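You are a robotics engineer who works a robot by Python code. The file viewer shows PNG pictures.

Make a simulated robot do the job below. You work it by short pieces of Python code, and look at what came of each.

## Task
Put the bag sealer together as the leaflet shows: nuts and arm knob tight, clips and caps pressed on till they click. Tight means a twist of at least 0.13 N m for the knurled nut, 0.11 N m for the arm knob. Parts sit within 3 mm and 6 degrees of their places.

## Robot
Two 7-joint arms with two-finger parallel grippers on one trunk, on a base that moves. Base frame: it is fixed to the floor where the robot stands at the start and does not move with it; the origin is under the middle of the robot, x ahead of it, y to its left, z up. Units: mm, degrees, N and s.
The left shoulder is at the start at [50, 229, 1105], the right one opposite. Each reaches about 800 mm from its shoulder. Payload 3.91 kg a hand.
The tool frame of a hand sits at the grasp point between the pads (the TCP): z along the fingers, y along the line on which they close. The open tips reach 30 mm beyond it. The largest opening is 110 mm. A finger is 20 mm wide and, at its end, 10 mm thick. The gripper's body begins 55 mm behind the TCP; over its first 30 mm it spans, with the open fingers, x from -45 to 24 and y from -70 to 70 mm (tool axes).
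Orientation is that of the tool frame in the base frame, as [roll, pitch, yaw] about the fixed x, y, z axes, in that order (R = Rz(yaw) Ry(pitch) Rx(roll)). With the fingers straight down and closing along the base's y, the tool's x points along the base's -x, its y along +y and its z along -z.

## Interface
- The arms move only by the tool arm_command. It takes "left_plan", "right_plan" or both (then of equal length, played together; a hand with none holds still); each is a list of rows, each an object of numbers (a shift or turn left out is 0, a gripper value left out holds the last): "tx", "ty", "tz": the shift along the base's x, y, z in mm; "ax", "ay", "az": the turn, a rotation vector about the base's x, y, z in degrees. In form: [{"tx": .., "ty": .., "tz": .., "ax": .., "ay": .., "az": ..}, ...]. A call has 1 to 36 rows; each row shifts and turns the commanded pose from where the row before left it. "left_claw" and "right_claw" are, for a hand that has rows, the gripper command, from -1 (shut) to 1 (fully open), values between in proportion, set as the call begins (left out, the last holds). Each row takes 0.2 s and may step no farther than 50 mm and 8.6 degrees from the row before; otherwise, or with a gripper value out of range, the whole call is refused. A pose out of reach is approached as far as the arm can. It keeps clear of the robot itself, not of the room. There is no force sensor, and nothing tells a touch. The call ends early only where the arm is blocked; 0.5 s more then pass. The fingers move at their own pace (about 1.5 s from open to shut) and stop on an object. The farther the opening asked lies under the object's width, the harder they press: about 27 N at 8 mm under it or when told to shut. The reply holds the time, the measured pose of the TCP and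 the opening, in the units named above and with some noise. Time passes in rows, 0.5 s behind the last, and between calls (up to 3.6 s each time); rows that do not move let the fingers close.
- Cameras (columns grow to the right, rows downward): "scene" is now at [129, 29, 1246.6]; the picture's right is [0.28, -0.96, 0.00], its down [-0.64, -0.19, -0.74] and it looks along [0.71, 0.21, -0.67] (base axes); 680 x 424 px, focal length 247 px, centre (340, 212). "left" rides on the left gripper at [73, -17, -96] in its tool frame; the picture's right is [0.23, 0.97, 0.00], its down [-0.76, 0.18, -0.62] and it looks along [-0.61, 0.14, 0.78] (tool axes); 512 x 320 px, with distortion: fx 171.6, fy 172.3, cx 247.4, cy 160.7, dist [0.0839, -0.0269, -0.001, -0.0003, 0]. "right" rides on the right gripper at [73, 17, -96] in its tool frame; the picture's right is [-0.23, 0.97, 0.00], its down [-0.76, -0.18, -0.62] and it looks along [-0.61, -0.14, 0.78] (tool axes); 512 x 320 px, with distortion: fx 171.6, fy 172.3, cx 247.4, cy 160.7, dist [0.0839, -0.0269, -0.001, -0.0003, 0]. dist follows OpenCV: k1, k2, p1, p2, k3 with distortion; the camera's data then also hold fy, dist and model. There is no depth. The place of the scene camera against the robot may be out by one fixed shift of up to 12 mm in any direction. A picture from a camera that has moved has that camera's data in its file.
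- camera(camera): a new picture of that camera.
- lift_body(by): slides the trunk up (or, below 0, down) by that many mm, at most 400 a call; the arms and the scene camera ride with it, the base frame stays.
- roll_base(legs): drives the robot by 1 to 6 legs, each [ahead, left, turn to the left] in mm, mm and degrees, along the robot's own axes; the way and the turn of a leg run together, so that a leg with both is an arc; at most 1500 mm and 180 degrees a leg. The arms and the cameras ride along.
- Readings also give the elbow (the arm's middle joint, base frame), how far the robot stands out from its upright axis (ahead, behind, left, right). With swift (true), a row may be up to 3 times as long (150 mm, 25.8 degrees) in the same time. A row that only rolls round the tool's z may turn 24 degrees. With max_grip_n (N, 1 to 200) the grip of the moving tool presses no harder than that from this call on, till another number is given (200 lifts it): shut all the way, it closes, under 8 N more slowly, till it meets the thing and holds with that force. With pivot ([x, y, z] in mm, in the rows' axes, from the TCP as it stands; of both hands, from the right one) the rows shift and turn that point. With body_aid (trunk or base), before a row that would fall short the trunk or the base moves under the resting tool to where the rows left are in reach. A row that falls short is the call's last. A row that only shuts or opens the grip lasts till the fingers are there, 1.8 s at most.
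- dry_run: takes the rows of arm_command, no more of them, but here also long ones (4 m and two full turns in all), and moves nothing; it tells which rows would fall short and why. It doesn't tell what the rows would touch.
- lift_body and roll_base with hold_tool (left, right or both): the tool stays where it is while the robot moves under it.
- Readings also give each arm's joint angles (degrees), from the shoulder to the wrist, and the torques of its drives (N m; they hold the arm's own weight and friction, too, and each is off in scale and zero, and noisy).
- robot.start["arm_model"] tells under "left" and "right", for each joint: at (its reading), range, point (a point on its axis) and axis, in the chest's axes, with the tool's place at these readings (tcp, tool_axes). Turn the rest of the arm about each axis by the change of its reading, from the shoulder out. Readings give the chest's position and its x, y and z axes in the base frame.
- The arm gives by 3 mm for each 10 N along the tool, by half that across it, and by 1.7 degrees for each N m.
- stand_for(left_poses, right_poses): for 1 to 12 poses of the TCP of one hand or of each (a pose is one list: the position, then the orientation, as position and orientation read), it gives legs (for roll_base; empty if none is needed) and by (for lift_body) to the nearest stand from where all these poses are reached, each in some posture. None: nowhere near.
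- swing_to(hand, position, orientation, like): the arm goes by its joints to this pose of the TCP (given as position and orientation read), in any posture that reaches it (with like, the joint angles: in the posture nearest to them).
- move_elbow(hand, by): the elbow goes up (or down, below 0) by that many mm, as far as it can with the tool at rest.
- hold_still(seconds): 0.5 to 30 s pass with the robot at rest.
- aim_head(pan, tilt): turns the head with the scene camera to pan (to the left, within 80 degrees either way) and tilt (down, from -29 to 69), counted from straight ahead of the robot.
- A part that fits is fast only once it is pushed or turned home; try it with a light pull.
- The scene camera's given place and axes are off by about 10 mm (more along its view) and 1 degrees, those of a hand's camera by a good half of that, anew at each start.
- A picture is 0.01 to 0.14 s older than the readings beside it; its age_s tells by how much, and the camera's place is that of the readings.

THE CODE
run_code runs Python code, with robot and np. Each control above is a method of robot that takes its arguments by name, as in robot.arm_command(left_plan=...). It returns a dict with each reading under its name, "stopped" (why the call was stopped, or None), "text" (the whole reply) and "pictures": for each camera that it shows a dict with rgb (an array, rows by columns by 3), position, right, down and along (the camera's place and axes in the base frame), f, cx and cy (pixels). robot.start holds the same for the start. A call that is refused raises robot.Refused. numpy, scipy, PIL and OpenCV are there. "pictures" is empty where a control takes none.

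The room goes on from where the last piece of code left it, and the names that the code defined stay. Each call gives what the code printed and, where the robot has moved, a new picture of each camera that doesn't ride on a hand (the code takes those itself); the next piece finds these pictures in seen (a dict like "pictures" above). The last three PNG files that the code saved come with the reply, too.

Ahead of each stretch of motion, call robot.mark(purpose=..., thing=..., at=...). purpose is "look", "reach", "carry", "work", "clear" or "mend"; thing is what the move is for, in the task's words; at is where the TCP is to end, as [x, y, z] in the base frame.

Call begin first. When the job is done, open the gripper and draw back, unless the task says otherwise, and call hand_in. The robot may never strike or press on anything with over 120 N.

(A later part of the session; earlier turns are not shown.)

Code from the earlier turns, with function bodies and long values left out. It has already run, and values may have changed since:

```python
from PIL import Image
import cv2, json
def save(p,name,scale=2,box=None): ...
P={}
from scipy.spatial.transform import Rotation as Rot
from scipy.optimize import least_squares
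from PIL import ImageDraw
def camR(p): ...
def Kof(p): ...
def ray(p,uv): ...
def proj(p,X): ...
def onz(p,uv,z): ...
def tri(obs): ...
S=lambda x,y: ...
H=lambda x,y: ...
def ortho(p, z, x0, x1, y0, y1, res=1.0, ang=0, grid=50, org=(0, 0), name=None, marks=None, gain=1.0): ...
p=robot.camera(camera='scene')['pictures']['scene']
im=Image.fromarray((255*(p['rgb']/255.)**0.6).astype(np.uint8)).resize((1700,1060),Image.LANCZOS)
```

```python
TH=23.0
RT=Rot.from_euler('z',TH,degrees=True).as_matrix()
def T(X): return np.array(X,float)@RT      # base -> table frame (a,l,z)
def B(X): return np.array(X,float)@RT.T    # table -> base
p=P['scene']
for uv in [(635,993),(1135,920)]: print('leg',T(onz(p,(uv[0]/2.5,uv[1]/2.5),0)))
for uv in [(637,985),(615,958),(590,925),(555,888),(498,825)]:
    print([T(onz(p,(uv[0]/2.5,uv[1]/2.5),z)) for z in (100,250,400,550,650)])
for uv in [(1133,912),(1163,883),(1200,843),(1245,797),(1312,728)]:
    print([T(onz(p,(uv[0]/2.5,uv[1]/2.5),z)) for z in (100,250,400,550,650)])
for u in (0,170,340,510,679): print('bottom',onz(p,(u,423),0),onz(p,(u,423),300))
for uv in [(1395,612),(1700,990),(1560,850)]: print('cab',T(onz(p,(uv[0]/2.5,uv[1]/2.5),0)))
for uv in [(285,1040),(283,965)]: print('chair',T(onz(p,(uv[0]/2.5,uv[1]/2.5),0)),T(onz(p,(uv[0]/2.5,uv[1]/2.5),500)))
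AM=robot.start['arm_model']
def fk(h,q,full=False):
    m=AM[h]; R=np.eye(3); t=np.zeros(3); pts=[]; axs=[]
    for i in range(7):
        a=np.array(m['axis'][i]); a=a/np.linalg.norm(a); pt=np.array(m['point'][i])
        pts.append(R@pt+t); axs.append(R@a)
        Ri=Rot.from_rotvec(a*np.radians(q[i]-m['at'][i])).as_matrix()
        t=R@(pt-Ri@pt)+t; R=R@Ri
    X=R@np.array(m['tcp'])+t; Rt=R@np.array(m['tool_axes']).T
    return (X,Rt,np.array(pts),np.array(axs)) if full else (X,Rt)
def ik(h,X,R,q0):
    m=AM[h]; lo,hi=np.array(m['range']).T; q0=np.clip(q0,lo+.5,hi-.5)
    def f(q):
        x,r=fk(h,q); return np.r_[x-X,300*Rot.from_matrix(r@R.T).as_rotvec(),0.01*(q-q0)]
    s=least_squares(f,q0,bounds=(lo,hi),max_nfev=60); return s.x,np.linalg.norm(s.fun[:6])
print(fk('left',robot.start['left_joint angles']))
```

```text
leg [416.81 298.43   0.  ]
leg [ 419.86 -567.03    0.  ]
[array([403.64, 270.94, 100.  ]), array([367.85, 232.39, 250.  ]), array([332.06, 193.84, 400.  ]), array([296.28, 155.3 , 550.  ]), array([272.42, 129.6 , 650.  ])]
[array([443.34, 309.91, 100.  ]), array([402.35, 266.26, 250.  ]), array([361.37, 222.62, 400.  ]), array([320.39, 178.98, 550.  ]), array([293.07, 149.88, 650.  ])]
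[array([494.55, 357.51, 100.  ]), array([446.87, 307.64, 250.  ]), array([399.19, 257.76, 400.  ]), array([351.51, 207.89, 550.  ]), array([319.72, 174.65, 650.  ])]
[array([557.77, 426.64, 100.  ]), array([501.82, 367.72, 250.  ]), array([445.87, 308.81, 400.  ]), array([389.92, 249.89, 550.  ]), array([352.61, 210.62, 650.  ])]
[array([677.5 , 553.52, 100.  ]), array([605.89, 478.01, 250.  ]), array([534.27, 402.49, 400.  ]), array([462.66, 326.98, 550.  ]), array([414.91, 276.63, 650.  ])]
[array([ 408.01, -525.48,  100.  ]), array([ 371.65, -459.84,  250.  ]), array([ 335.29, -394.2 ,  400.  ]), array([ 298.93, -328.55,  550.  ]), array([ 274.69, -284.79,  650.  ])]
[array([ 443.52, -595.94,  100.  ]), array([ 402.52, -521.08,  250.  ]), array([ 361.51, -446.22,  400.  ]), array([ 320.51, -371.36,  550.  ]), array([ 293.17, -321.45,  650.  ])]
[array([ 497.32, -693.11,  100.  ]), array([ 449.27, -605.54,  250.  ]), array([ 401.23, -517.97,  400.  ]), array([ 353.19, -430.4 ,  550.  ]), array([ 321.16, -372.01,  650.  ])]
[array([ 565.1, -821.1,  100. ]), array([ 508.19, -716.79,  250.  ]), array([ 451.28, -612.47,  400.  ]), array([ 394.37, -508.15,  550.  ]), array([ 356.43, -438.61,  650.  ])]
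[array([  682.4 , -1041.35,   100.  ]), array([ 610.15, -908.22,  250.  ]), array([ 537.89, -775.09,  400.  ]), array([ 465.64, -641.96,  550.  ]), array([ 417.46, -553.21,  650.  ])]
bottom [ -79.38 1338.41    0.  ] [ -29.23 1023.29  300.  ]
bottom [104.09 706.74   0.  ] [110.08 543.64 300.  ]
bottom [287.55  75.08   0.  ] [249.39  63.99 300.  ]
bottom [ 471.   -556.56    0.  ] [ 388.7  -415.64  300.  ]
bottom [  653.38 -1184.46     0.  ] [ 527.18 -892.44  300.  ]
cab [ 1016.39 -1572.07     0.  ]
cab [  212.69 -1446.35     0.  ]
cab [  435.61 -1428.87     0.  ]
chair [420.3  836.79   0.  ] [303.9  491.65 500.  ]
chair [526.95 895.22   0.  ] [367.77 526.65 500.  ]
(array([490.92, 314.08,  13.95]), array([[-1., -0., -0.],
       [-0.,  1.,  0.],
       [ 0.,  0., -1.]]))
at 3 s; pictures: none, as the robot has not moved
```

```python
ST={'r':robot.start}
def upd(r):
    if 'left_position' in r: ST['r']=r
    return r
def pose(h):
    r=ST['r']; return np.array(r[h+'_position'],float),Rot.from_euler('xyz',r[h+'_orientation'],degrees=True).as_matrix()
def status(h=None):
    r=ST['r']
    for k in ([h] if h else ['left','right']):
        X,R=pose(k); Rt=RT.T@R
        print(k,'T',T(X),'zdir',Rt[:,2],'yaw %.1f'%np.degrees(np.arctan2(-Rt[0,1],Rt[1,1])),'w',r[k+'_width'],'q',r[k+'_joint angles'])
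    b=r['robot x, y, heading']; print('t',r['time'],'base',T([b[0],b[1],0])[:2],round(b[2]-TH,2),'chest z',r['chest position'][2],'stopped',r['stopped'])
def goto_base(a,l,hd=0,**kw):
    x,y,h=ST['r']['robot x, y, heading']; d=B([a,l,0])[:2]-[x,y]; th=TH+hd-h
    if abs(th)<0.4: th=0
    an=np.radians(-(h+th/2)); c,s=np.cos(an),np.sin(an); v=np.array([c*d[0]-s*d[1],s*d[0]+c*d[1]])/np.sinc(np.radians(th/2)/np.pi)
    return upd(robot.roll_base(legs=[[float(v[0]),float(v[1]),float(th)]],**kw))
def cam(c):
    r=robot.camera(camera=c); p=r['pictures'][c]
    upd(r); p['st']={k:v for k,v in ST['r'].items() if k not in('pictures','text','arm_model')}; p['cam']=c
    return p
robot.mark(purpose="reach",thing="stand in front of the bag sealer and its parts",at=[float(v) for v in B([110+415,-230-51,1152])])
r=goto_base(110,-230); print(r['text']); status()
r=upd(robot.aim_head(pan=-15,tilt=10))
p=cam('scene'); P['s3']=p; save(p,'s.png',2.5)
```

```text
time: 5.3
left_position: [521.4, 312.7, 1117.7]
left_orientation: [179.9, 0.0, -156.9]
left_width: 110.1
left_joint angles: [108.8, 48.8, -80.6, 79.9, -81.1, 115.2, -145.8]
left_joint torques: [13.22, -2.76, 5.24, -1.64, -0.06, 0.07, -0.11]
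left_elbow: [255.5, 346.7, 1179.3]
right_position: [592.7, -54.7, 1151.9]
right_orientation: [-180.0, -0.1, -156.8]
right_width: 110.0
right_joint angles: [109.1, 18.3, -70.6, 87.3, -71.2, 115.2, -103.6]
right_joint torques: [14.83, 0.18, 8.27, -2.2, 0.1, 0.0, 0.14]
right_elbow: [620.9, -321.1, 1204.6]
trunk travel left (down, up): [-325.0, 178.0]
robot x, y, heading: [192.9, -166.9, 23.1]
stands out: [539.0, 295.0, 513.0, 377.0]
chest position: [192.6, -168.9, 1104.2]
chest axes: [[0.9194, 0.3934, -0.0006], [-0.3934, 0.9194, 0.0007], [0.0008, -0.0004, 1.0]]
head pan, tilt: [9.9, 65.9]
left T [ 602.13   84.11 1117.7 ] zdir [-0.  0. -1.] yaw 0.1 w 110.1 q [108.8, 48.8, -80.6, 79.9, -81.1, 115.2, -145.8]
right T [ 524.21 -281.94 1151.9 ] zdir [-0. -0. -1.] yaw 0.2 w 110.0 q [109.1, 18.3, -70.6, 87.3, -71.2, 115.2, -103.6]
t 5.3 base [ 112.35 -229.  ] 0.1 chest z 1104.2 stopped None
at 7 s; pictures: scene, s.png
```

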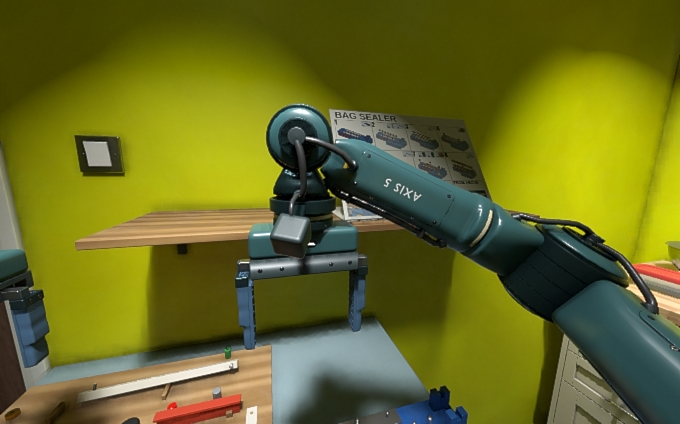

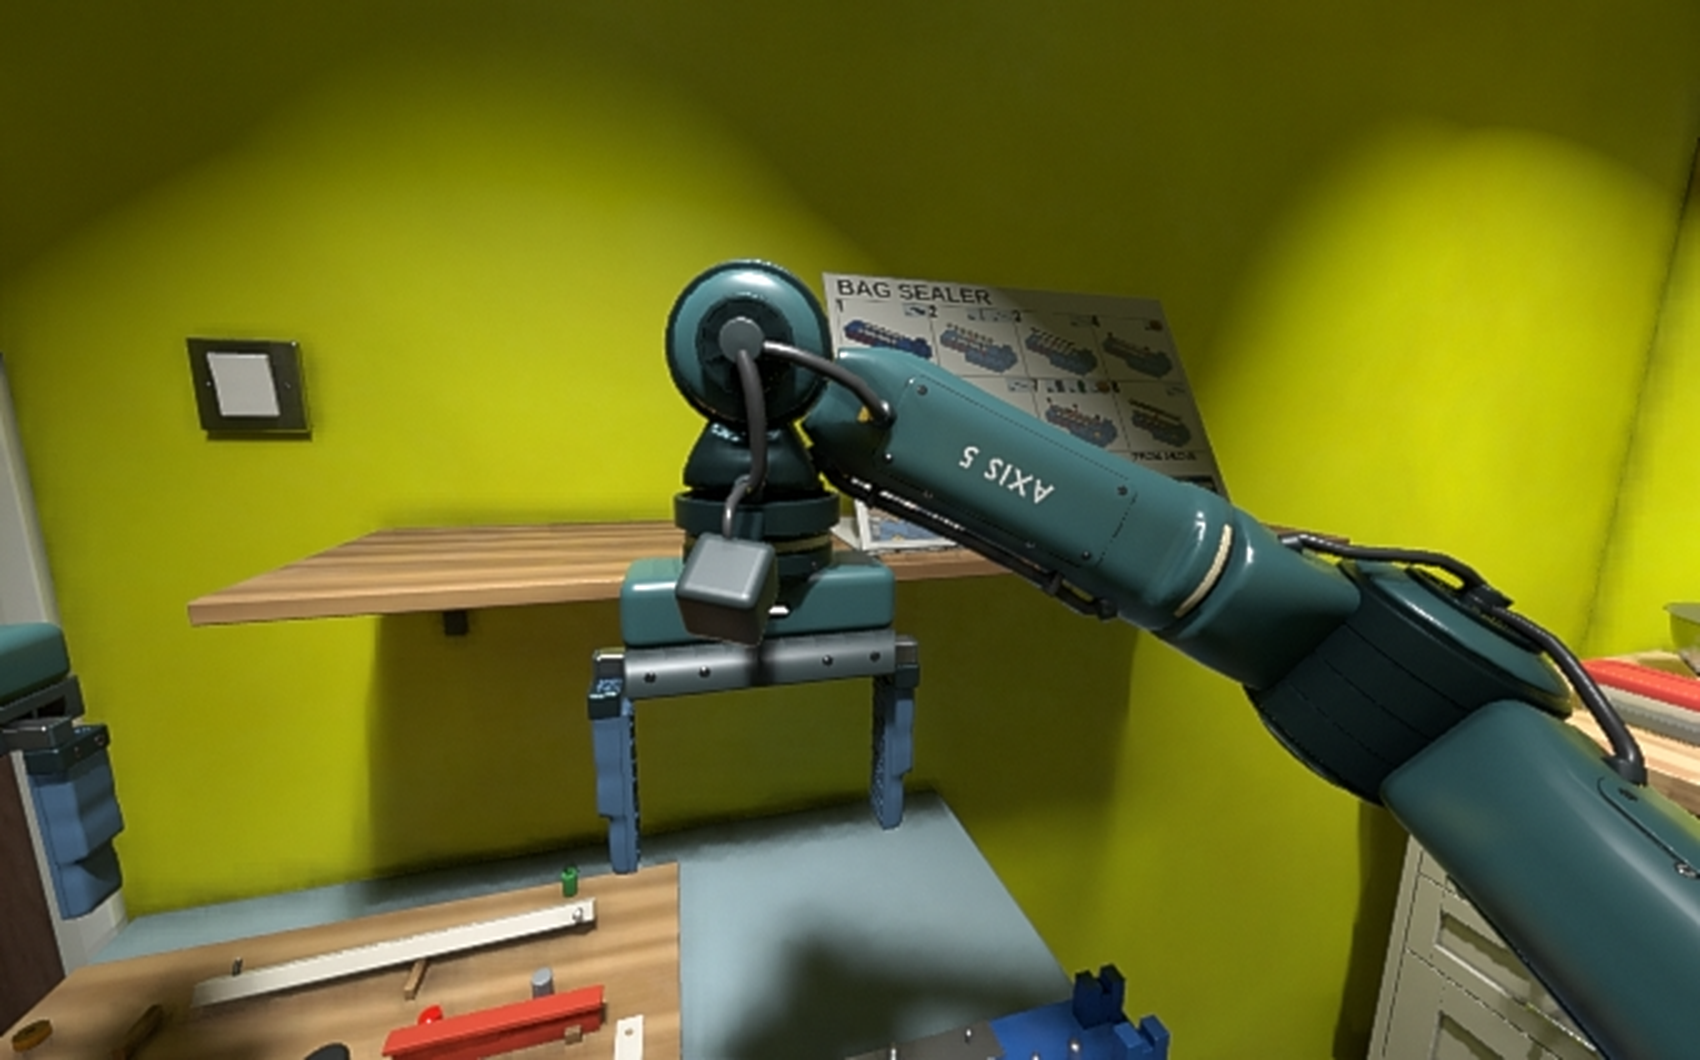

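```python
F=lambda x,y:(x/2.5-.5,y/2.5-.5)
tl,e=tri([(P['s1'],F(930,305)),(P['s3'],F(822,272))]); print(T(tl),e)
bl,e=tri([(P['s1'],F(980,520)),(P['s3'],F(862,551))]); print(T(bl),e)
print(T(onz(P['s3'],F(1160,300),tl[2])), T(onz(P['s3'],F(862,551),1193)))
print('shelf',T(tri([(P['s1'],F(545,553)),(P['s3'],F(189,605))])[0]))
def Rtool(yaw=0,pitch=0,roll=0):
    # table frame: fingers down, closing along l at yaw 0; pitch>0 points the fingers ahead; roll>0 points them to the left; applied before yaw
    R0=np.diag([-1.,1,-1])
    return RT@Rot.from_euler('z',yaw,degrees=True).as_matrix()@Rot.from_euler('y',-pitch,degrees=True).as_matrix()@Rot.from_euler('x',roll,degrees=True).as_matrix()@R0
def rows_for(X0,R0,way,v=40,w=7.0,blend=25,ease=True):
    # way: list of (X,R[,v]) in base frame
    Xs=[np.array(X0,float)];Rs=[Rot.from_matrix(R0)];vs=[]
    for wp in way:
        Xs.append(np.array(wp[0],float)); Rs.append(Rot.from_matrix(wp[1]) if wp[1] is not None else Rs[-1]); vs.append(wp[2] if len(wp)>2 else v)
    n=len(way); DX=[Xs[i+1]-Xs[i] for i in range(n)]; DR=[(Rs[i+1]*Rs[i].inv()).as_rotvec() for i in range(n)]
    dur=[max(np.linalg.norm(DX[i])/vs[i],np.degrees(np.linalg.norm(DR[i]))/w,0.3) for i in range(n)]
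    # each leg runs with a trapezoid speed; legs overlap by their ramps
    ramp=[0]*(n+1); ramp[0]=min(1.5,dur[0]) if ease else 0.01; ramp[n]=min(2.0,dur[-1]) if ease else 0.01
    for i in range(1,n):
        sp=max(np.linalg.norm(DX[i-1])/dur[i-1],np.linalg.norm(DX[i])/dur[i],1e-6)
        ramp[i]=max(min(2*blend/sp,dur[i-1],dur[i],2.5),0.01)
    knots=np.r_[0,np.cumsum(dur)]+ramp[0]/2; Ttot=knots[-1]+ramp[n]/2; N=int(np.ceil(Ttot))
    def sr(t,r): return 0 if t<-r/2 else (t if t>r/2 else (t+r/2)**2/(2*r))
    rows=[];Xp=Xs[0];Rp=Rs[0]
    for k in range(1,N+1):
        t=k*Ttot/N; X=Xs[0].copy(); R=Rs[0]
        for i in range(n):
            s=(sr(t-knots[i],ramp[i])-sr(t-knots[i+1],ramp[i+1]))/dur[i]; X=X+s*DX[i]; R=Rot.from_rotvec(s*DR[i])*R
        d=X-Xp; a=np.degrees((R*Rp.inv()).as_rotvec())
        rows.append(dict(tx=float(d[0]),ty=float(d[1]),tz=float(d[2]),ax=float(a[0]),ay=float(a[1]),az=float(a[2]))); Xp=X;Rp=R
    return rows
def dry(h,way,**kw):
    X0,R0=pose(h); rows=rows_for(X0,R0,way,**kw); r=robot.dry_run(**{h+'_plan':rows[:36]}); print(len(rows),'rows:',r['text']); return r
dry('right',[(B([650,-520,1360]),Rtool(0,55))])
dry('right',[(B([740,-520,1360]),Rtool(0,55))])
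dry('right',[(B([760,-520,1330]),Rtool(0,60))])
```

```text
[ 909.45 -404.91 1460.5 ] [1.0, 1.0]
[ 767.52 -407.94 1198.49] [0.2, 0.2]
[ 939.21 -843.36 1460.5 ] [ 793.59 -415.37 1193.  ]
shelf [ 723.44   43.09 1197.76]
11 rows: every row is in reach
12 rows: every row is in reach
12 rows: every row is in reach
at 7 s; pictures: scene
```

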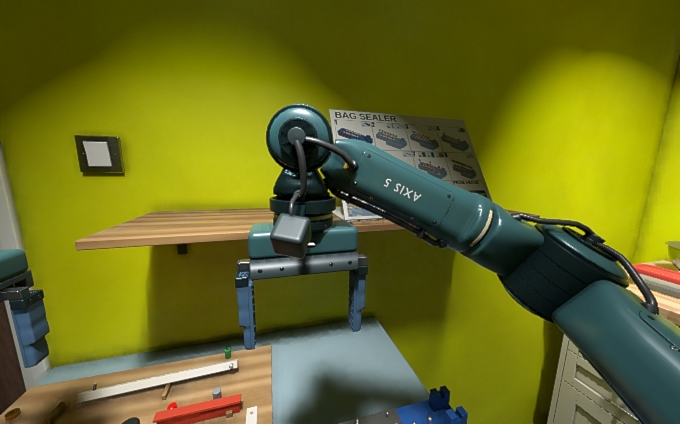

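```python
CMD={}
def go(h,way,claw=None,grip=None,hold=0,pre=0,fresh=False,quiet=False,**kw):
    extra={k:kw.pop(k) for k in ('body_aid','swift') if k in kw}
    X0,R0=pose(h) if (fresh or h not in CMD) else CMD[h]
    rows=[{'tx':0.}]*pre+rows_for(X0,R0,way,**kw)+[{'tx':0.}]*hold
    for i in range(0,len(rows),36):
        a={h+'_plan':rows[i:i+36]}; a.update(extra)
        if i==0:
            if claw is not None: a[h+'_claw']=float(claw)
            if grip is not None: a['max_grip_n']=grip
        r=upd(robot.arm_command(**a))
        if r['stopped']: break
    Rl=R0
    for wp in way:
        if wp[1] is not None: Rl=wp[1]
    if r['stopped']: CMD.pop(h,None); print('STOPPED',r['stopped'])
    else: CMD[h]=(np.array(way[-1][0],float),Rl)
    X,R=pose(h)
    if not quiet: print('rows',len(rows),'err T',T(X-way[-1][0]),'rot',T(np.degrees(Rot.from_matrix(R@Rl.T).as_rotvec()))); status(h)
    return r
def mark(purpose,thing,atT): robot.mark(purpose=purpose,thing=thing,at=[round(float(v),1) for v in B(atT)])
def planeview(p,O,U,V,w,h,res,name=None,gain=1.):
    us=np.arange(0,w,res);vs=np.arange(0,h,res);UU,VV=np.meshgrid(us,vs)
    W=(O+UU[...,None]*U+VV[...,None]*V).reshape(-1,3); uv=proj(p,W).reshape(UU.shape+(2,)).astype(np.float32)
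    cc=((W-p['position'])@camR(p)); bad=((cc[:,2]<=0)|(np.hypot(cc[:,0],cc[:,1])>1.9*cc[:,2])).reshape(UU.shape); uv[bad]=-10
    im=cv2.remap(p['rgb'].astype(np.float32),uv[...,0],uv[...,1],cv2.INTER_LANCZOS4)
    im=np.clip(255*(np.clip(im,0,255)/255.)**(1/gain),0,255).astype(np.uint8)
    if name: Image.fromarray(im).save(name)
    return im
def avg(c,n=6):
    ps=[cam(c) for _ in range(n)]; p=dict(ps[-1])
    p['rgb']=np.clip(np.mean([q['rgb'].astype(np.float32) for q in ps],0)+.5,0,255).astype(np.uint8)
    for k in('position','right','down','along'): p[k]=np.mean([q[k] for q in ps],0)
    p['spread']=np.std([q['position'] for q in ps],0); p['noise']=float(np.std(ps[0]['rgb'].astype(float)-ps[-1]['rgb']))
    return p
mark('look','leaflet',[745,-520,1385])
go('right',[(B([600,-430,1310]),Rtool(0,35)),(B([745,-520,1385]),Rtool(0,58))],blend=80)
p=avg('right'); P['L1']=p; print(p['spread'],p['noise'],ST['r']['time'])
Image.fromarray(p['rgb'][::-1,::-1]).resize((1536,960),Image.LANCZOS).save('r.png')
LO=B([910,-406,1460]); LU=B([0,-1,0]); LV=B([-142,0,-262])/298.
planeview(p,LO-20*LU-20*LV,LU,LV,460,340,0.28,'o.png');
```

```text
rows 13 err T [-0.87  0.66 -0.4 ] rot [-0.16  0.2   0.15]
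right T [ 744.13 -519.34 1384.6 ] zdir [ 0.85  0.   -0.53] yaw 0.1 w 110.0 q [131.8, 30.4, -89.5, 49.3, -95.8, 75.3, -160.5]
t 10.0 base [ 110.32 -230.21] -0.2 chest z 1106.2 stopped None
[0. 0. 0.] 3.5480782673249265 10.0
at 10 s; pictures: scene, r.png, o.png
```

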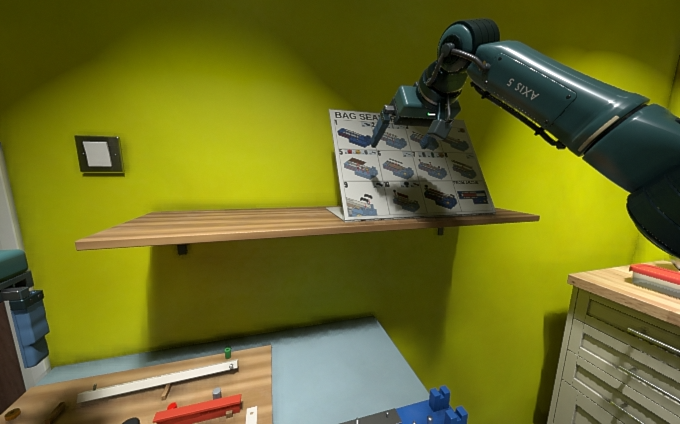

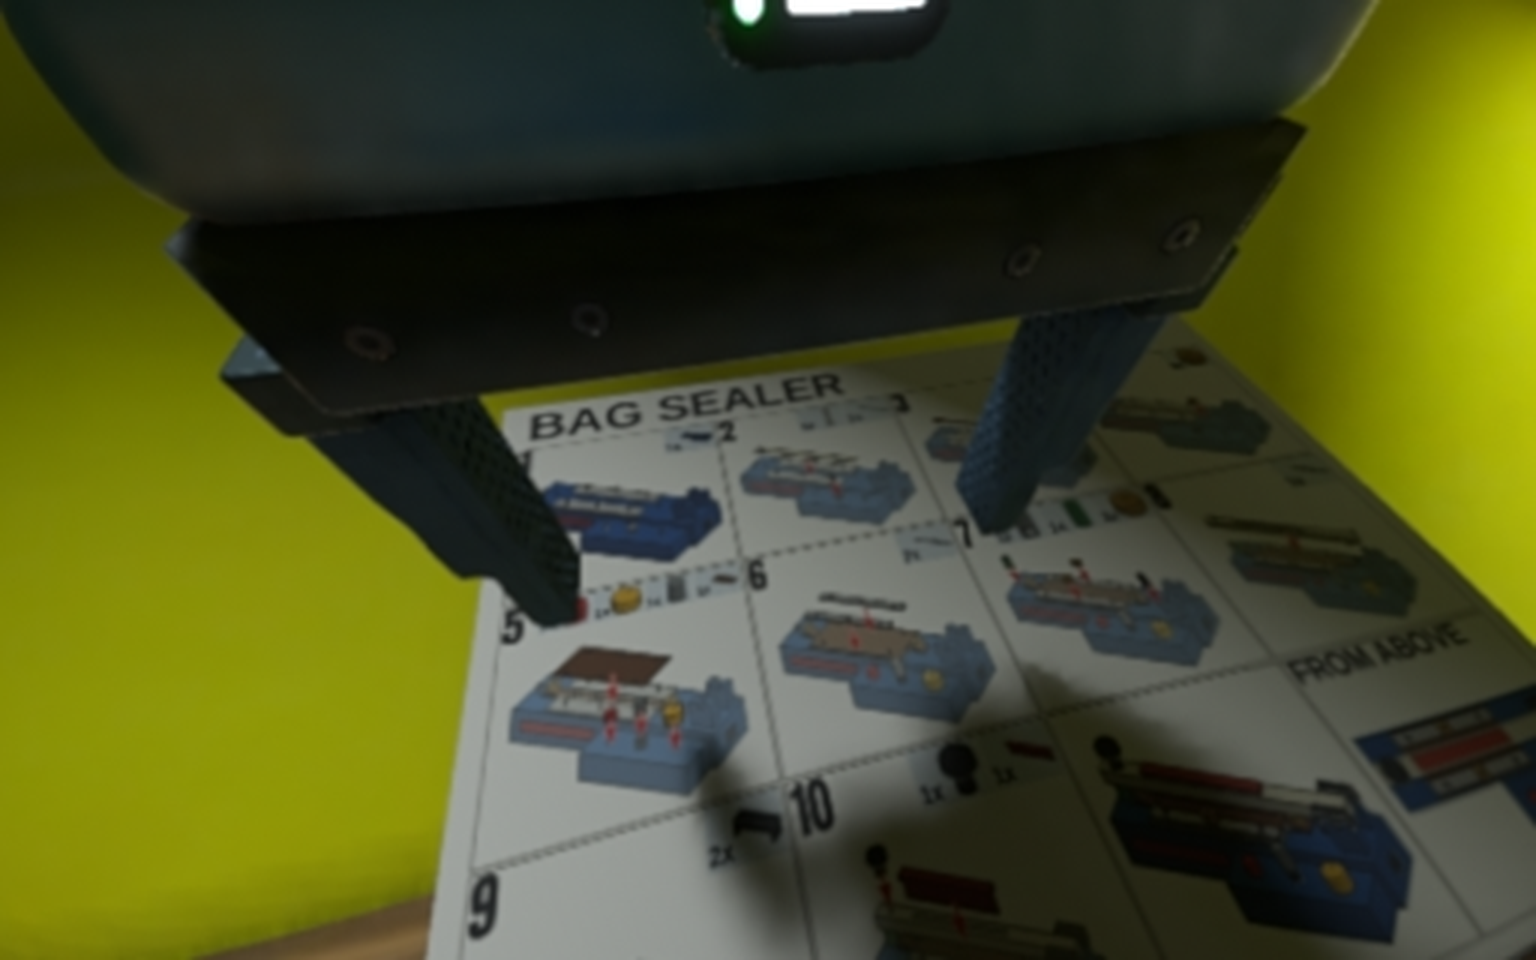

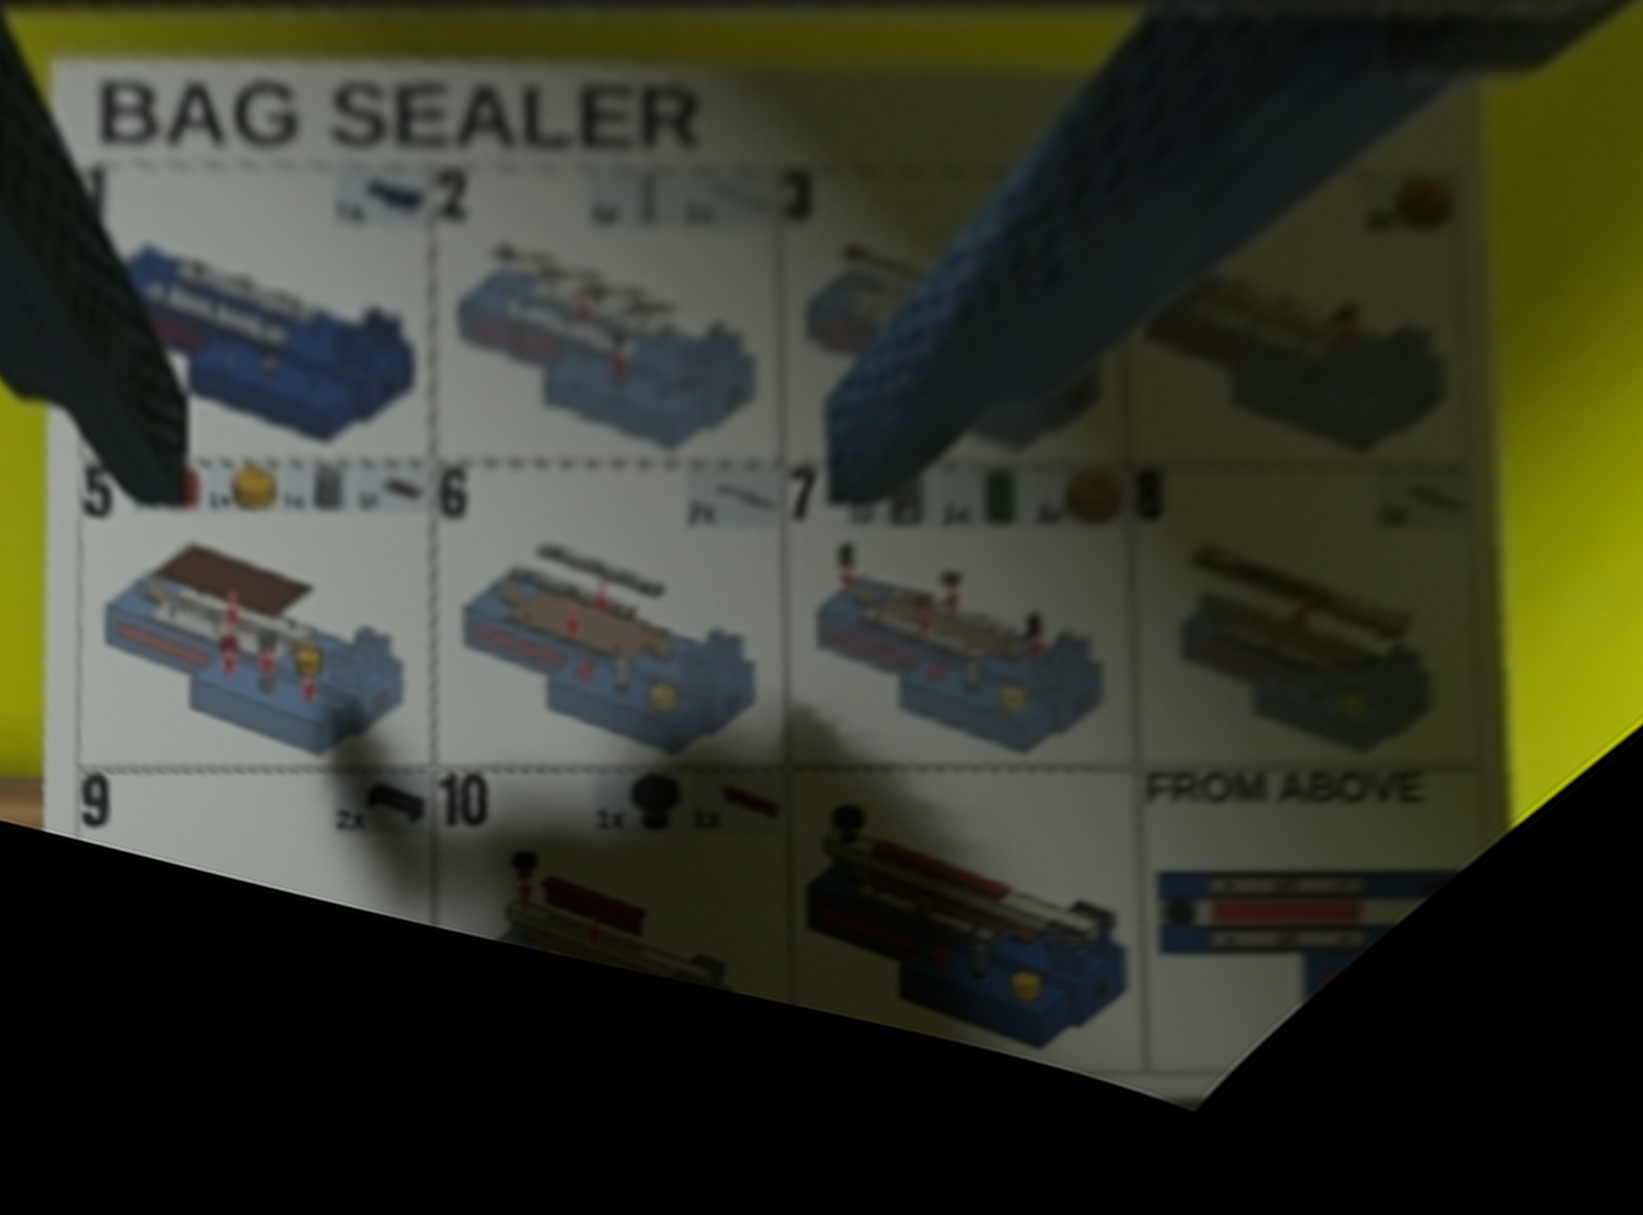

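```python
p=P['L1']; Hf=lambda x,y:(511-(x/3-.5),319-(y/3-.5))
s=seen['scene']; save(s,'s.png',8,(320,95,510,230))
print(T(tri([(P['s1'],F(930,305)),(P['s3'],F(822,272)),(p,Hf(503,410))])[0]))
print(tri([(P['s3'],F(1160,300)),(p,Hf(1178,322))]),T(tri([(P['s3'],F(1160,300)),(p,Hf(1178,322))])[0]))
dry('right',[(B([825,-650,1444]),Rtool(0,80))])
dry('right',[(B([815,-650,1430]),Rtool(-15,85))])
```

```text
[ 903.53 -402.93 1459.83]
(array([1266.68, -431.36, 1475.81]), [2.7, 2.7]) [ 997.44 -892.   1475.81]
6 rows: right hand would fall short: row 3, 4, 5, 6 (row 3: joint 7 at its end (1 is at the shoulder); short by 13.0 mm and 2.0 degrees; the last pose is in reach with the trunk moved by 150.0 mm; with body_aid the robot looks for a place from which the rows are in reach)
7 rows: every row is in reach
at 10 s; pictures: scene, s.png
```

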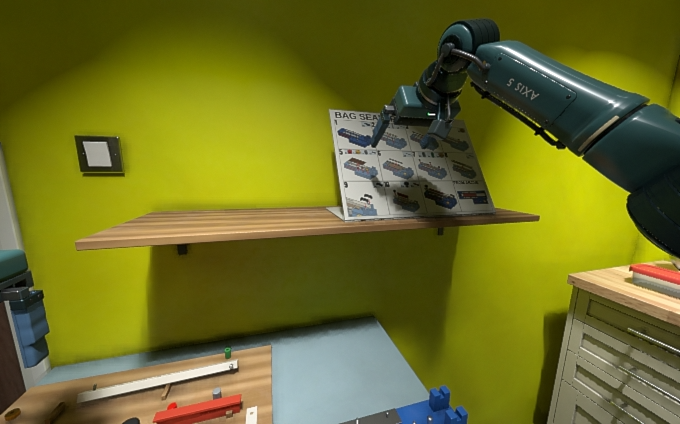

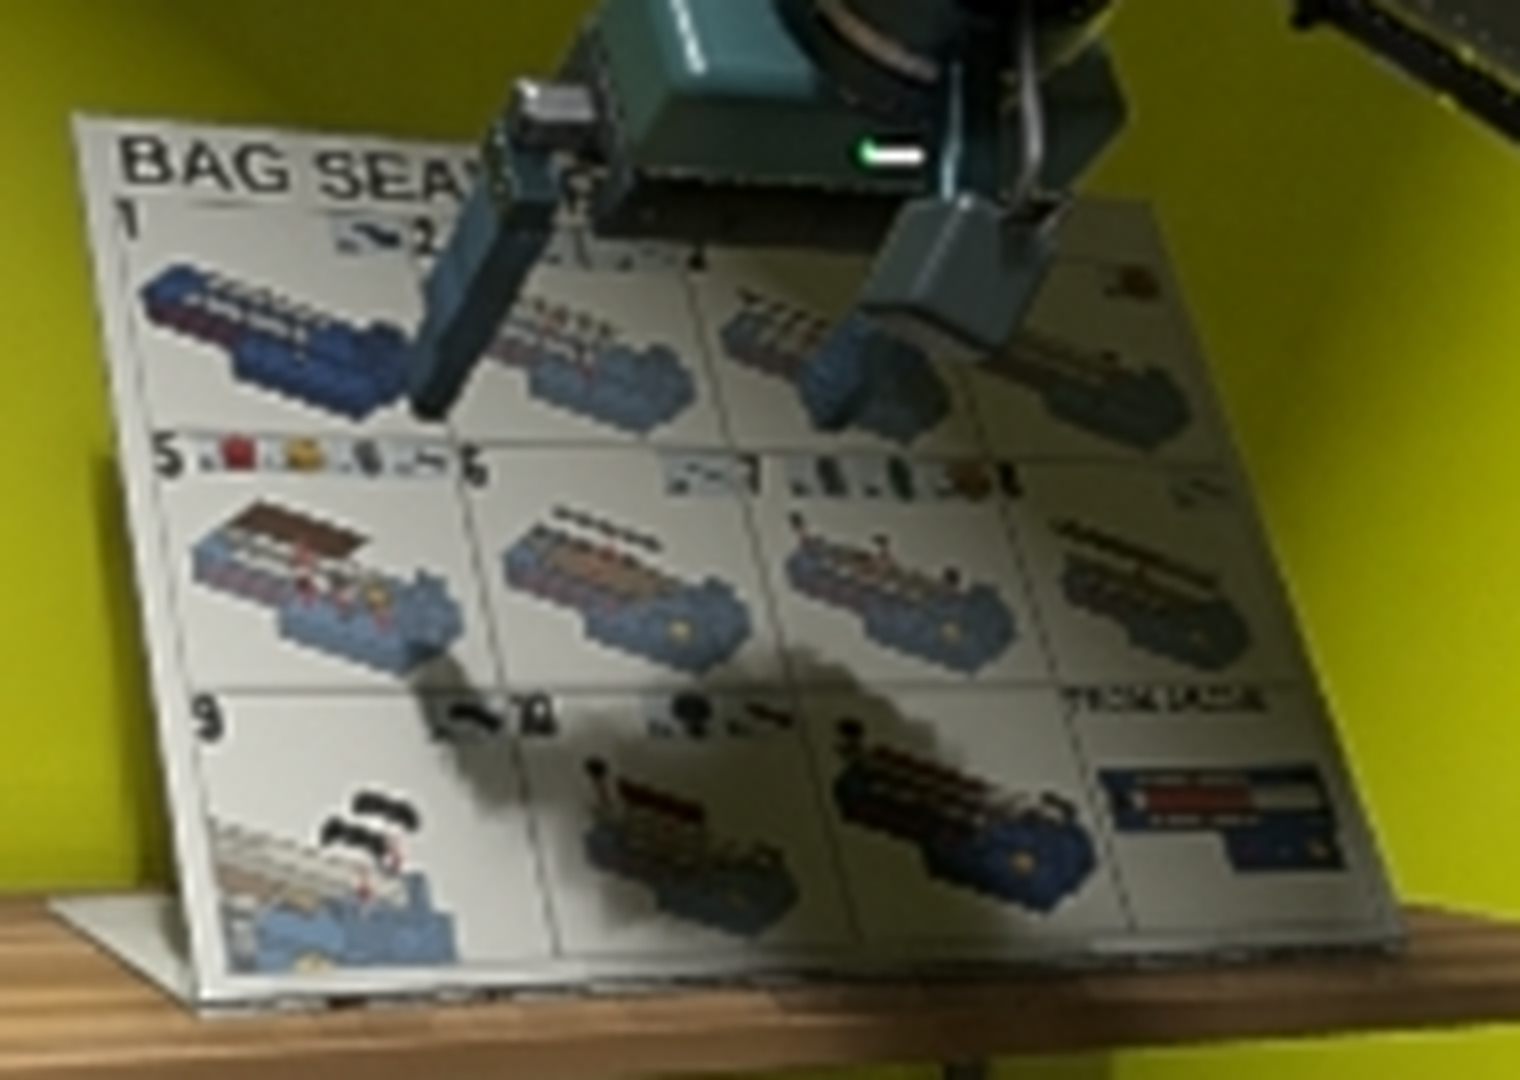

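```python
mark('look','leaflet',[805,-635,1437])
go('right',[(B([805,-635,1437]),Rtool(-12,78))],v=25)
p=avg('right',10); P['L2']=p
def enh(p,name,flip=True,scale=3,g=1.5,box=None,sharp=1.2):
    a=p['rgb'].astype(np.float32)
    if flip: a=a[::-1,::-1]
    a=a+sharp*(a-cv2.GaussianBlur(a,(0,0),1.0))
    if box: a=a[box[1]:box[3],box[0]:box[2]]
    a=cv2.resize(a,None,fx=scale,fy=scale,interpolation=cv2.INTER_CUBIC)
    a=np.clip(a/np.percentile(a,99.7),0,1)**(1/g)*255
    Image.fromarray(a.astype(np.uint8)).save(name)
enh(p,'r.png',True,4.5,box=(90,90,450,320))
```

```text
rows 8 err T [ 1.72  0.77 -0.1 ] rot [-0.14  0.03 -0.18]
right T [ 806.72 -634.23 1436.9 ] zdir [ 0.96 -0.21 -0.21] yaw -12.2 w 110.0 q [128.6, 22.4, -89.6, 19.4, -103.4, 51.3, -171.7]
t 12.7 base [ 110.32 -230.21] -0.2 chest z 1106.2 stopped None
at 13 s; pictures: scene, r.png
```

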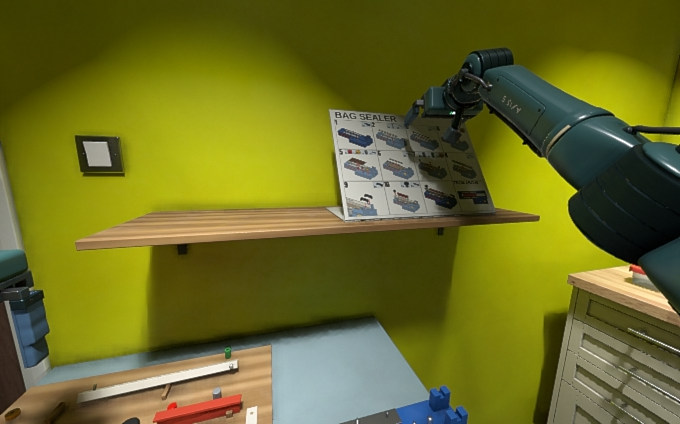

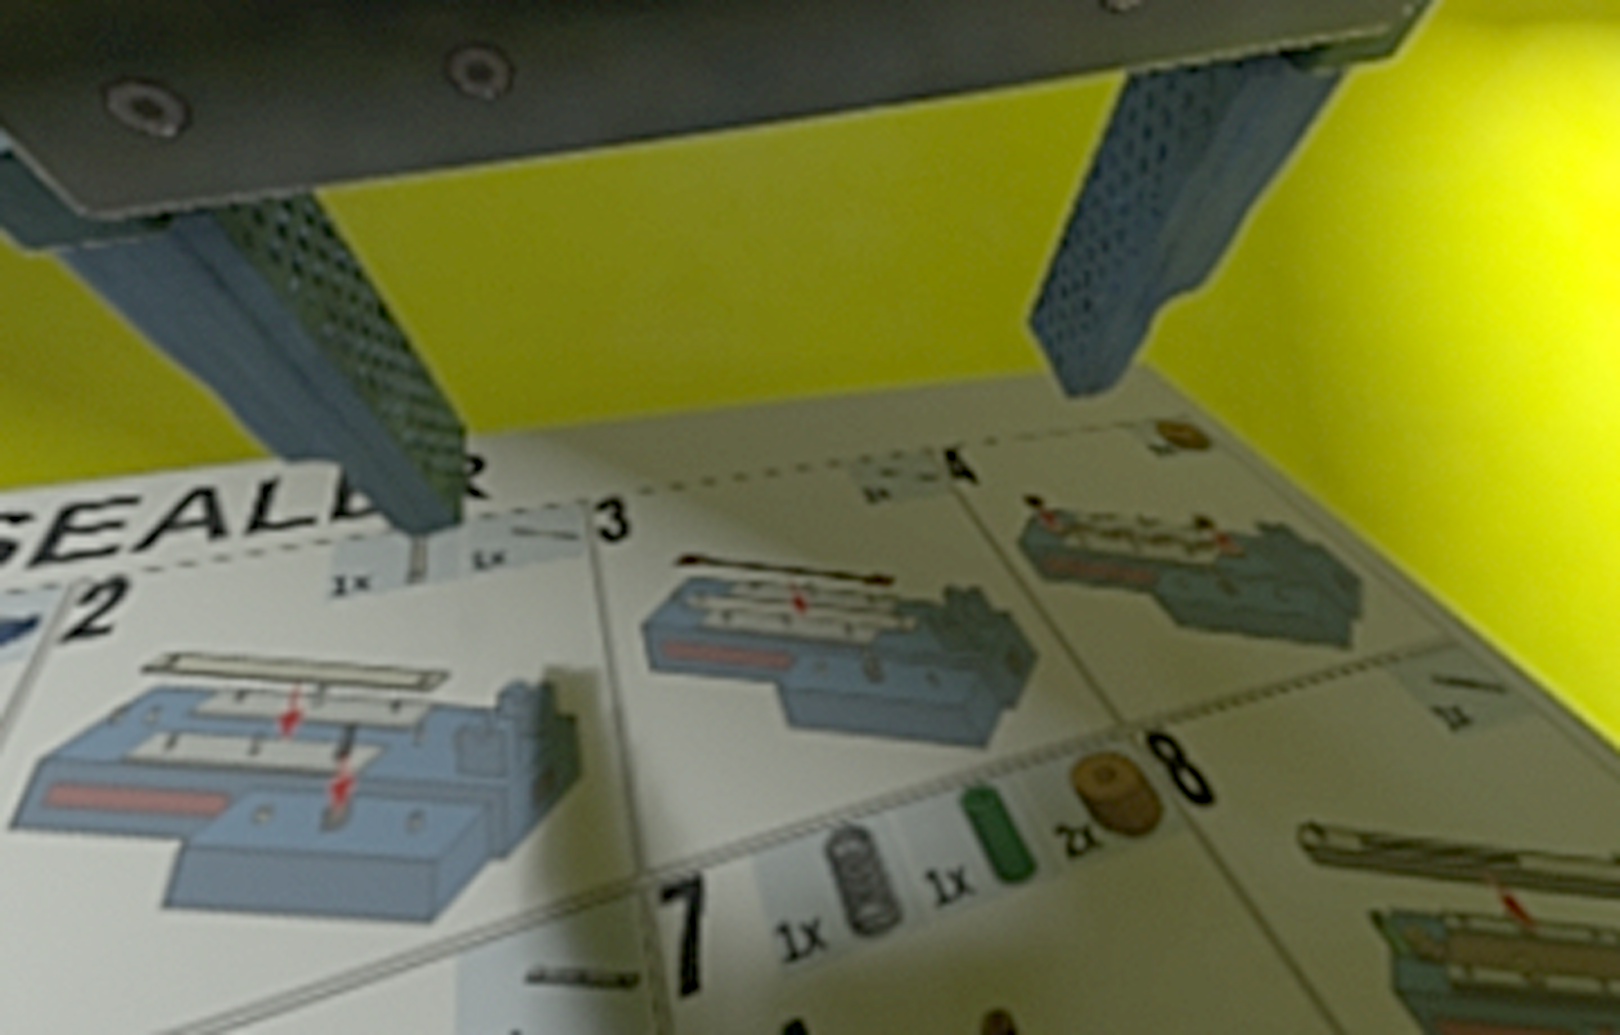

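```python
mark('look','leaflet',[772,-690,1350])
go('right',[(B([772,-690,1350]),Rtool(-12,54))],v=25)
p=avg('right',10); P['L3']=p
enh(p,'r.png',True,4.5,box=(90,90,450,320))
mark('look','leaflet',[750,-515,1312])
go('right',[(B([750,-515,1312]),Rtool(0,54))],v=35)
p=avg('right',10); P['L4']=p
enh(p,'r2.png',True,4.5,box=(90,90,450,320))
```

```text
rows 7 err T [21.13 38.62 58.1 ] rot [ -3.2  -15.78  -0.36]
right T [ 793.13 -651.38 1408.1 ] zdir [ 0.92 -0.2  -0.34] yaw -12.3 w 110.0 q [131.2, 25.8, -102.5, 22.7, -90.4, 56.7, -172.0]
t 13.8 base [ 110.32 -230.21] -0.2 chest z 1106.2 stopped None
rows 7 err T [20.6  37.55 56.4 ] rot [  0.15 -16.1   -0.15]
right T [ 770.6  -477.45 1368.4 ] zdir [ 0.94 -0.   -0.34] yaw -0.1 w 110.0 q [134.6, 31.8, -104.5, 62.6, -98.7, 55.9, -143.3]
t 15.7 base [ 110.32 -230.21] -0.2 chest z 1106.3 stopped None
at 16 s; pictures: scene, r.png, r2.png
```

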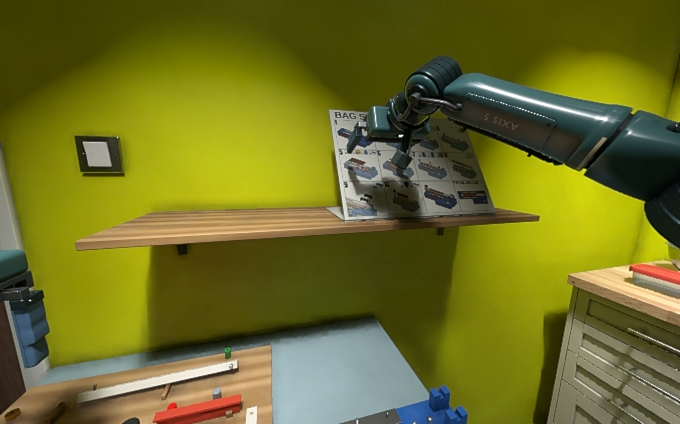

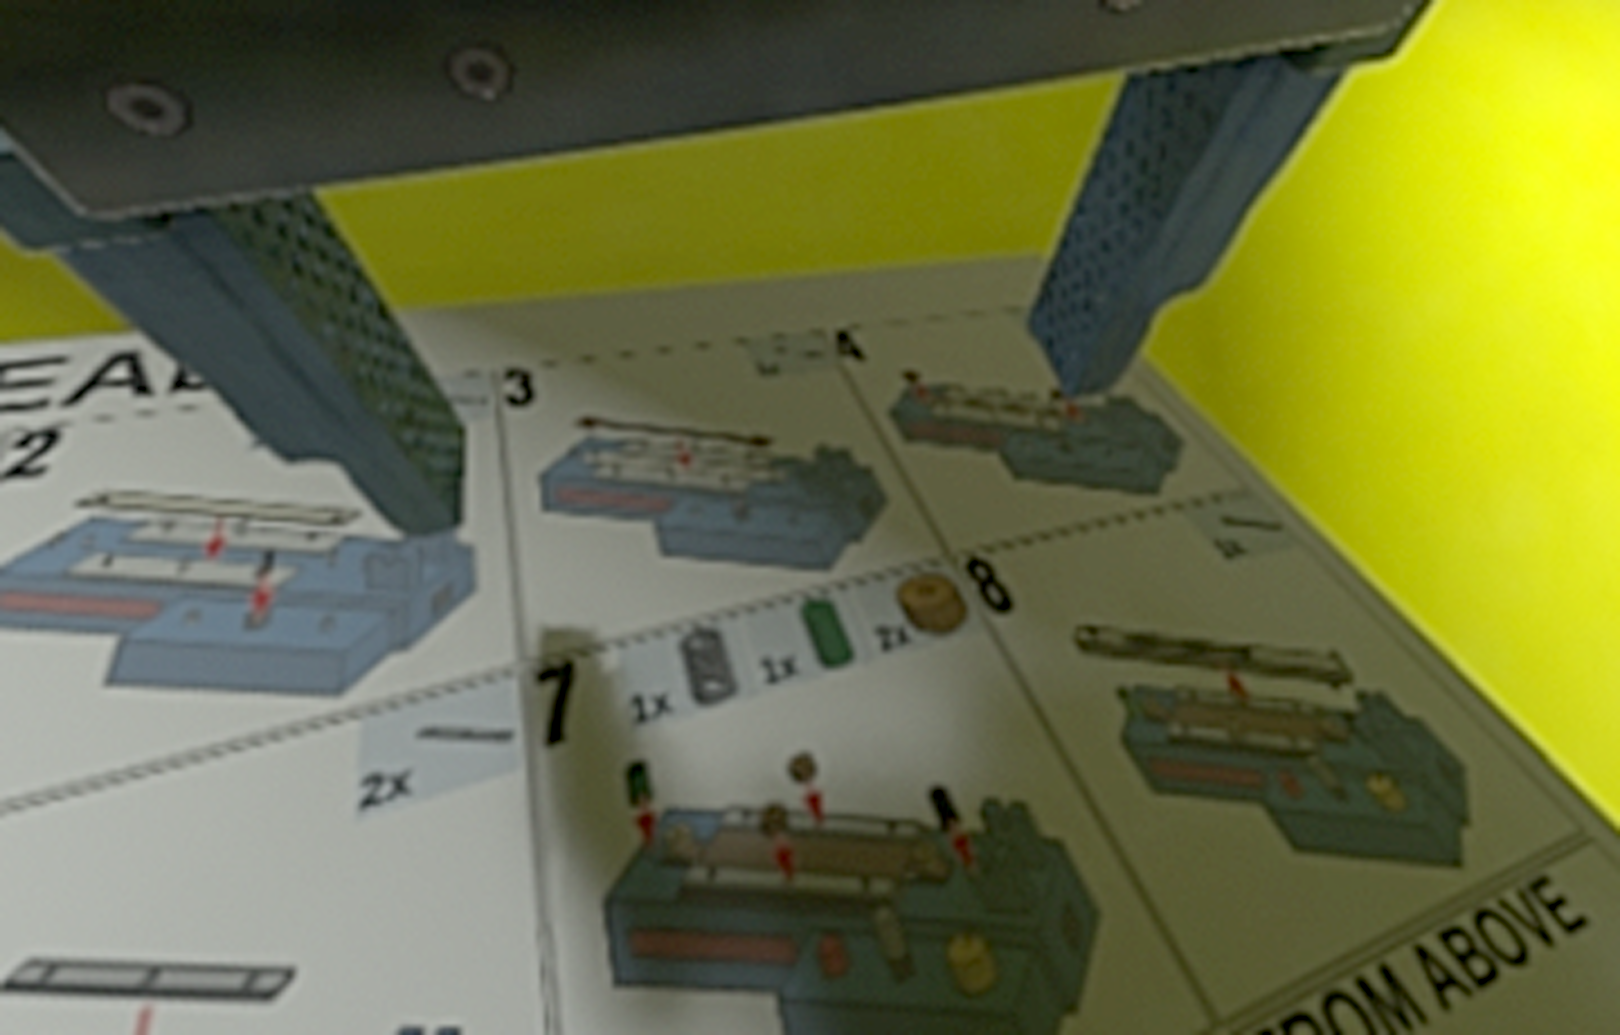

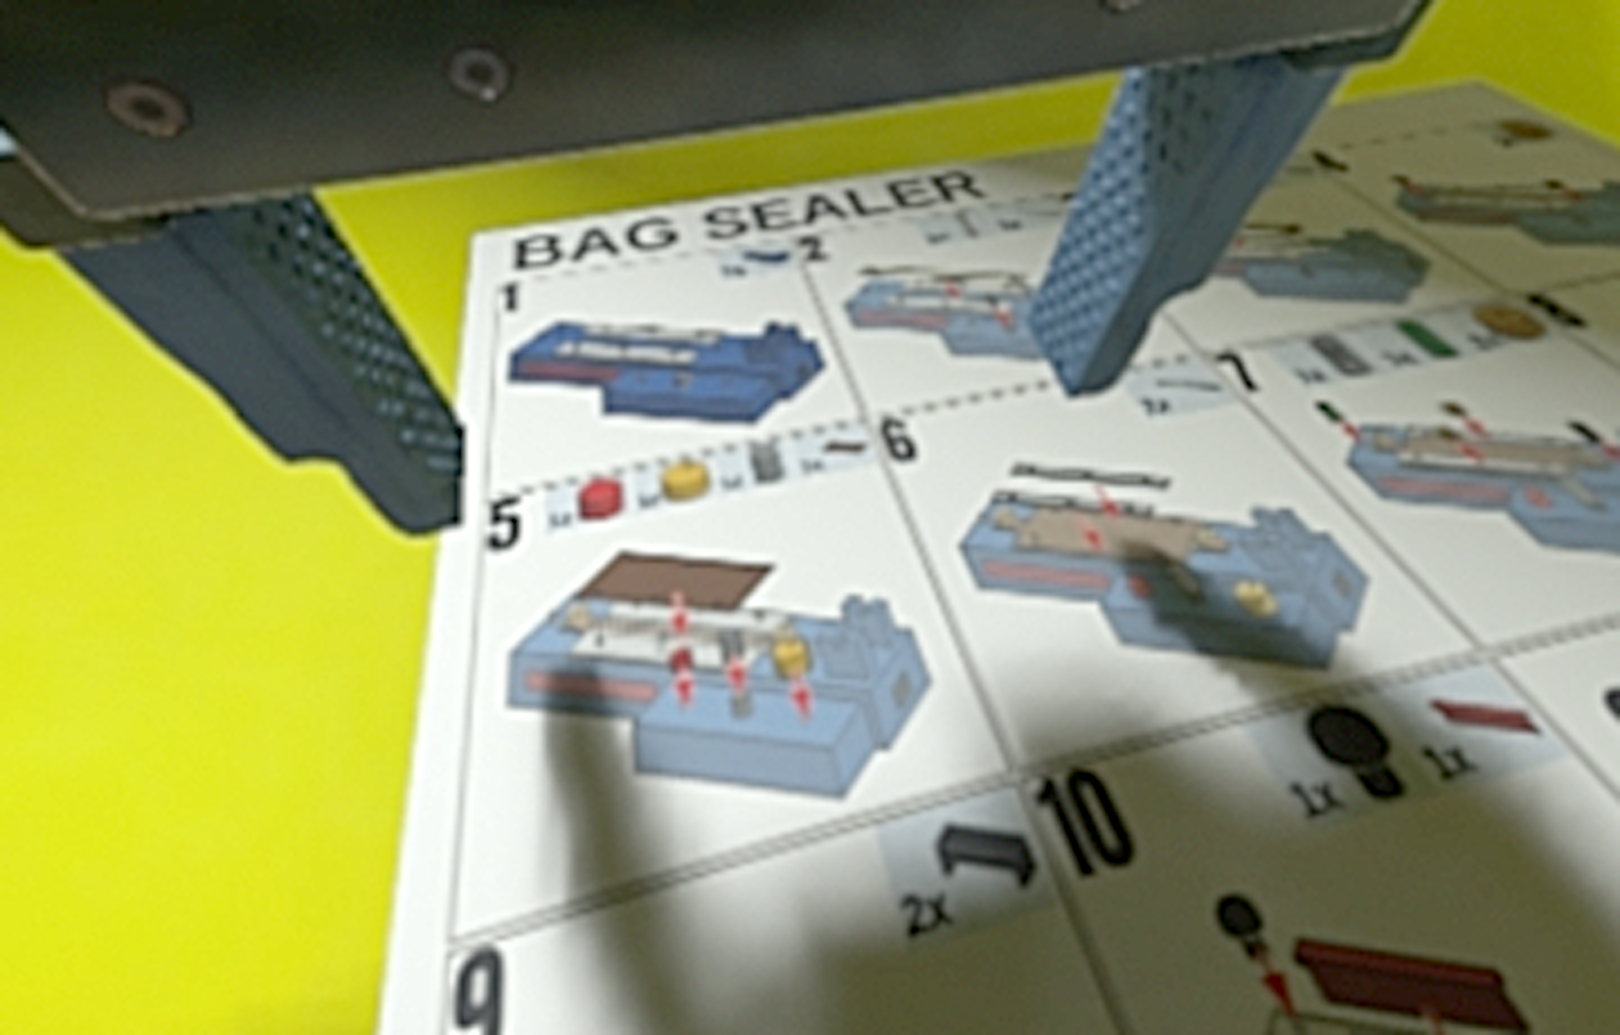

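```python
class Short(Exception): pass
def go(h,way,claw=None,grip=None,hold=0,pre=0,fresh=False,quiet=False,check=True,contact=False,**kw):
    extra={k:kw.pop(k) for k in ('body_aid','swift') if k in kw}
    X0,R0=pose(h) if (fresh or h not in CMD) else CMD[h]
    rows=[{'tx':0.}]*pre+rows_for(X0,R0,way,**kw)+[{'tx':0.}]*hold
    Rl=R0
    for wp in way:
        if wp[1] is not None: Rl=wp[1]
    for i in range(0,len(rows),36):
        a={h+'_plan':rows[i:i+36]}
        if check:
            d=robot.dry_run(**a)['text']
            if 'every row is in reach' not in d:
                if i: CMD.pop(h,None)
                raise Short(d)
        a.update(extra)
        if i==0:
            if claw is not None: a[h+'_claw']=float(claw)
            if grip is not None: a['max_grip_n']=grip
        r=upd(robot.arm_command(**a))
        odd=[l for l in r['text'].split('\n') if l.split(':')[0] not in robot.start]
        if odd: print('NOTE',odd)
        if r['stopped'] or odd: break
    X,R=pose(h); e=T(X-way[-1][0]); er=T(np.degrees(Rot.from_matrix(R@Rl.T).as_rotvec()))
    if not quiet: print('rows',len(rows),'err T',e,'rot',er); status(h)
    if r['stopped'] or odd or (not contact and (np.linalg.norm(e)>6 or np.linalg.norm(er)>3)):
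        CMD.pop(h,None); raise Short('ended off: %s %s %s'%(r['stopped'],e,er))
    CMD[h]=(np.array(way[-1][0],float),Rl)
    return r
CMD.clear()
mark('look','leaflet',[745,-535,1300])
go('right',[(B([745,-535,1300]),Rtool(0,54))],v=30)
p=avg('right',10); P['L5']=p
enh(p,'r2.png',True,4.2,box=(90,90,490,320))
```

```text
NOTE ["right joints allow a turn about the tool's z of: [320.0, -10.0]"]
rows 5 err T [ 1.81  1.49 -0.8 ] rot [-0.17 -0.4   0.16]
right T [ 746.81 -533.51 1299.2 ] zdir [ 0.81  0.   -0.58] yaw 0.2 w 110.0 q [133.9, 39.8, -105.8, 66.3, -88.5, 66.2, -152.8]
t 17.2 base [ 110.32 -230.21] -0.2 chest z 1105.9 stopped None
Traceback (most recent call last):
  File "code13", line 33, in <module>
    go('right',[(B([745,-535,1300]),Rtool(0,54))],v=30)
    ~~^^^^^^^^^^^^^^^^^^^^^^^^^^^^^^^^^^^^^^^^^^^^^^^^^
  File "code13", line 28, in go
    CMD.pop(h,None); raise Short('ended off: %s %s %s'%(r['stopped'],e,er))
                     ^^^^^^^^^^^^^^^^^^^^^^^^^^^^^^^^^^^^^^^^^^^^^^^^^^^^^^
Short: ended off: None [ 1.81  1.49 -0.8 ] [-0.17 -0.4   0.16]
at 17 s; pictures: scene
```

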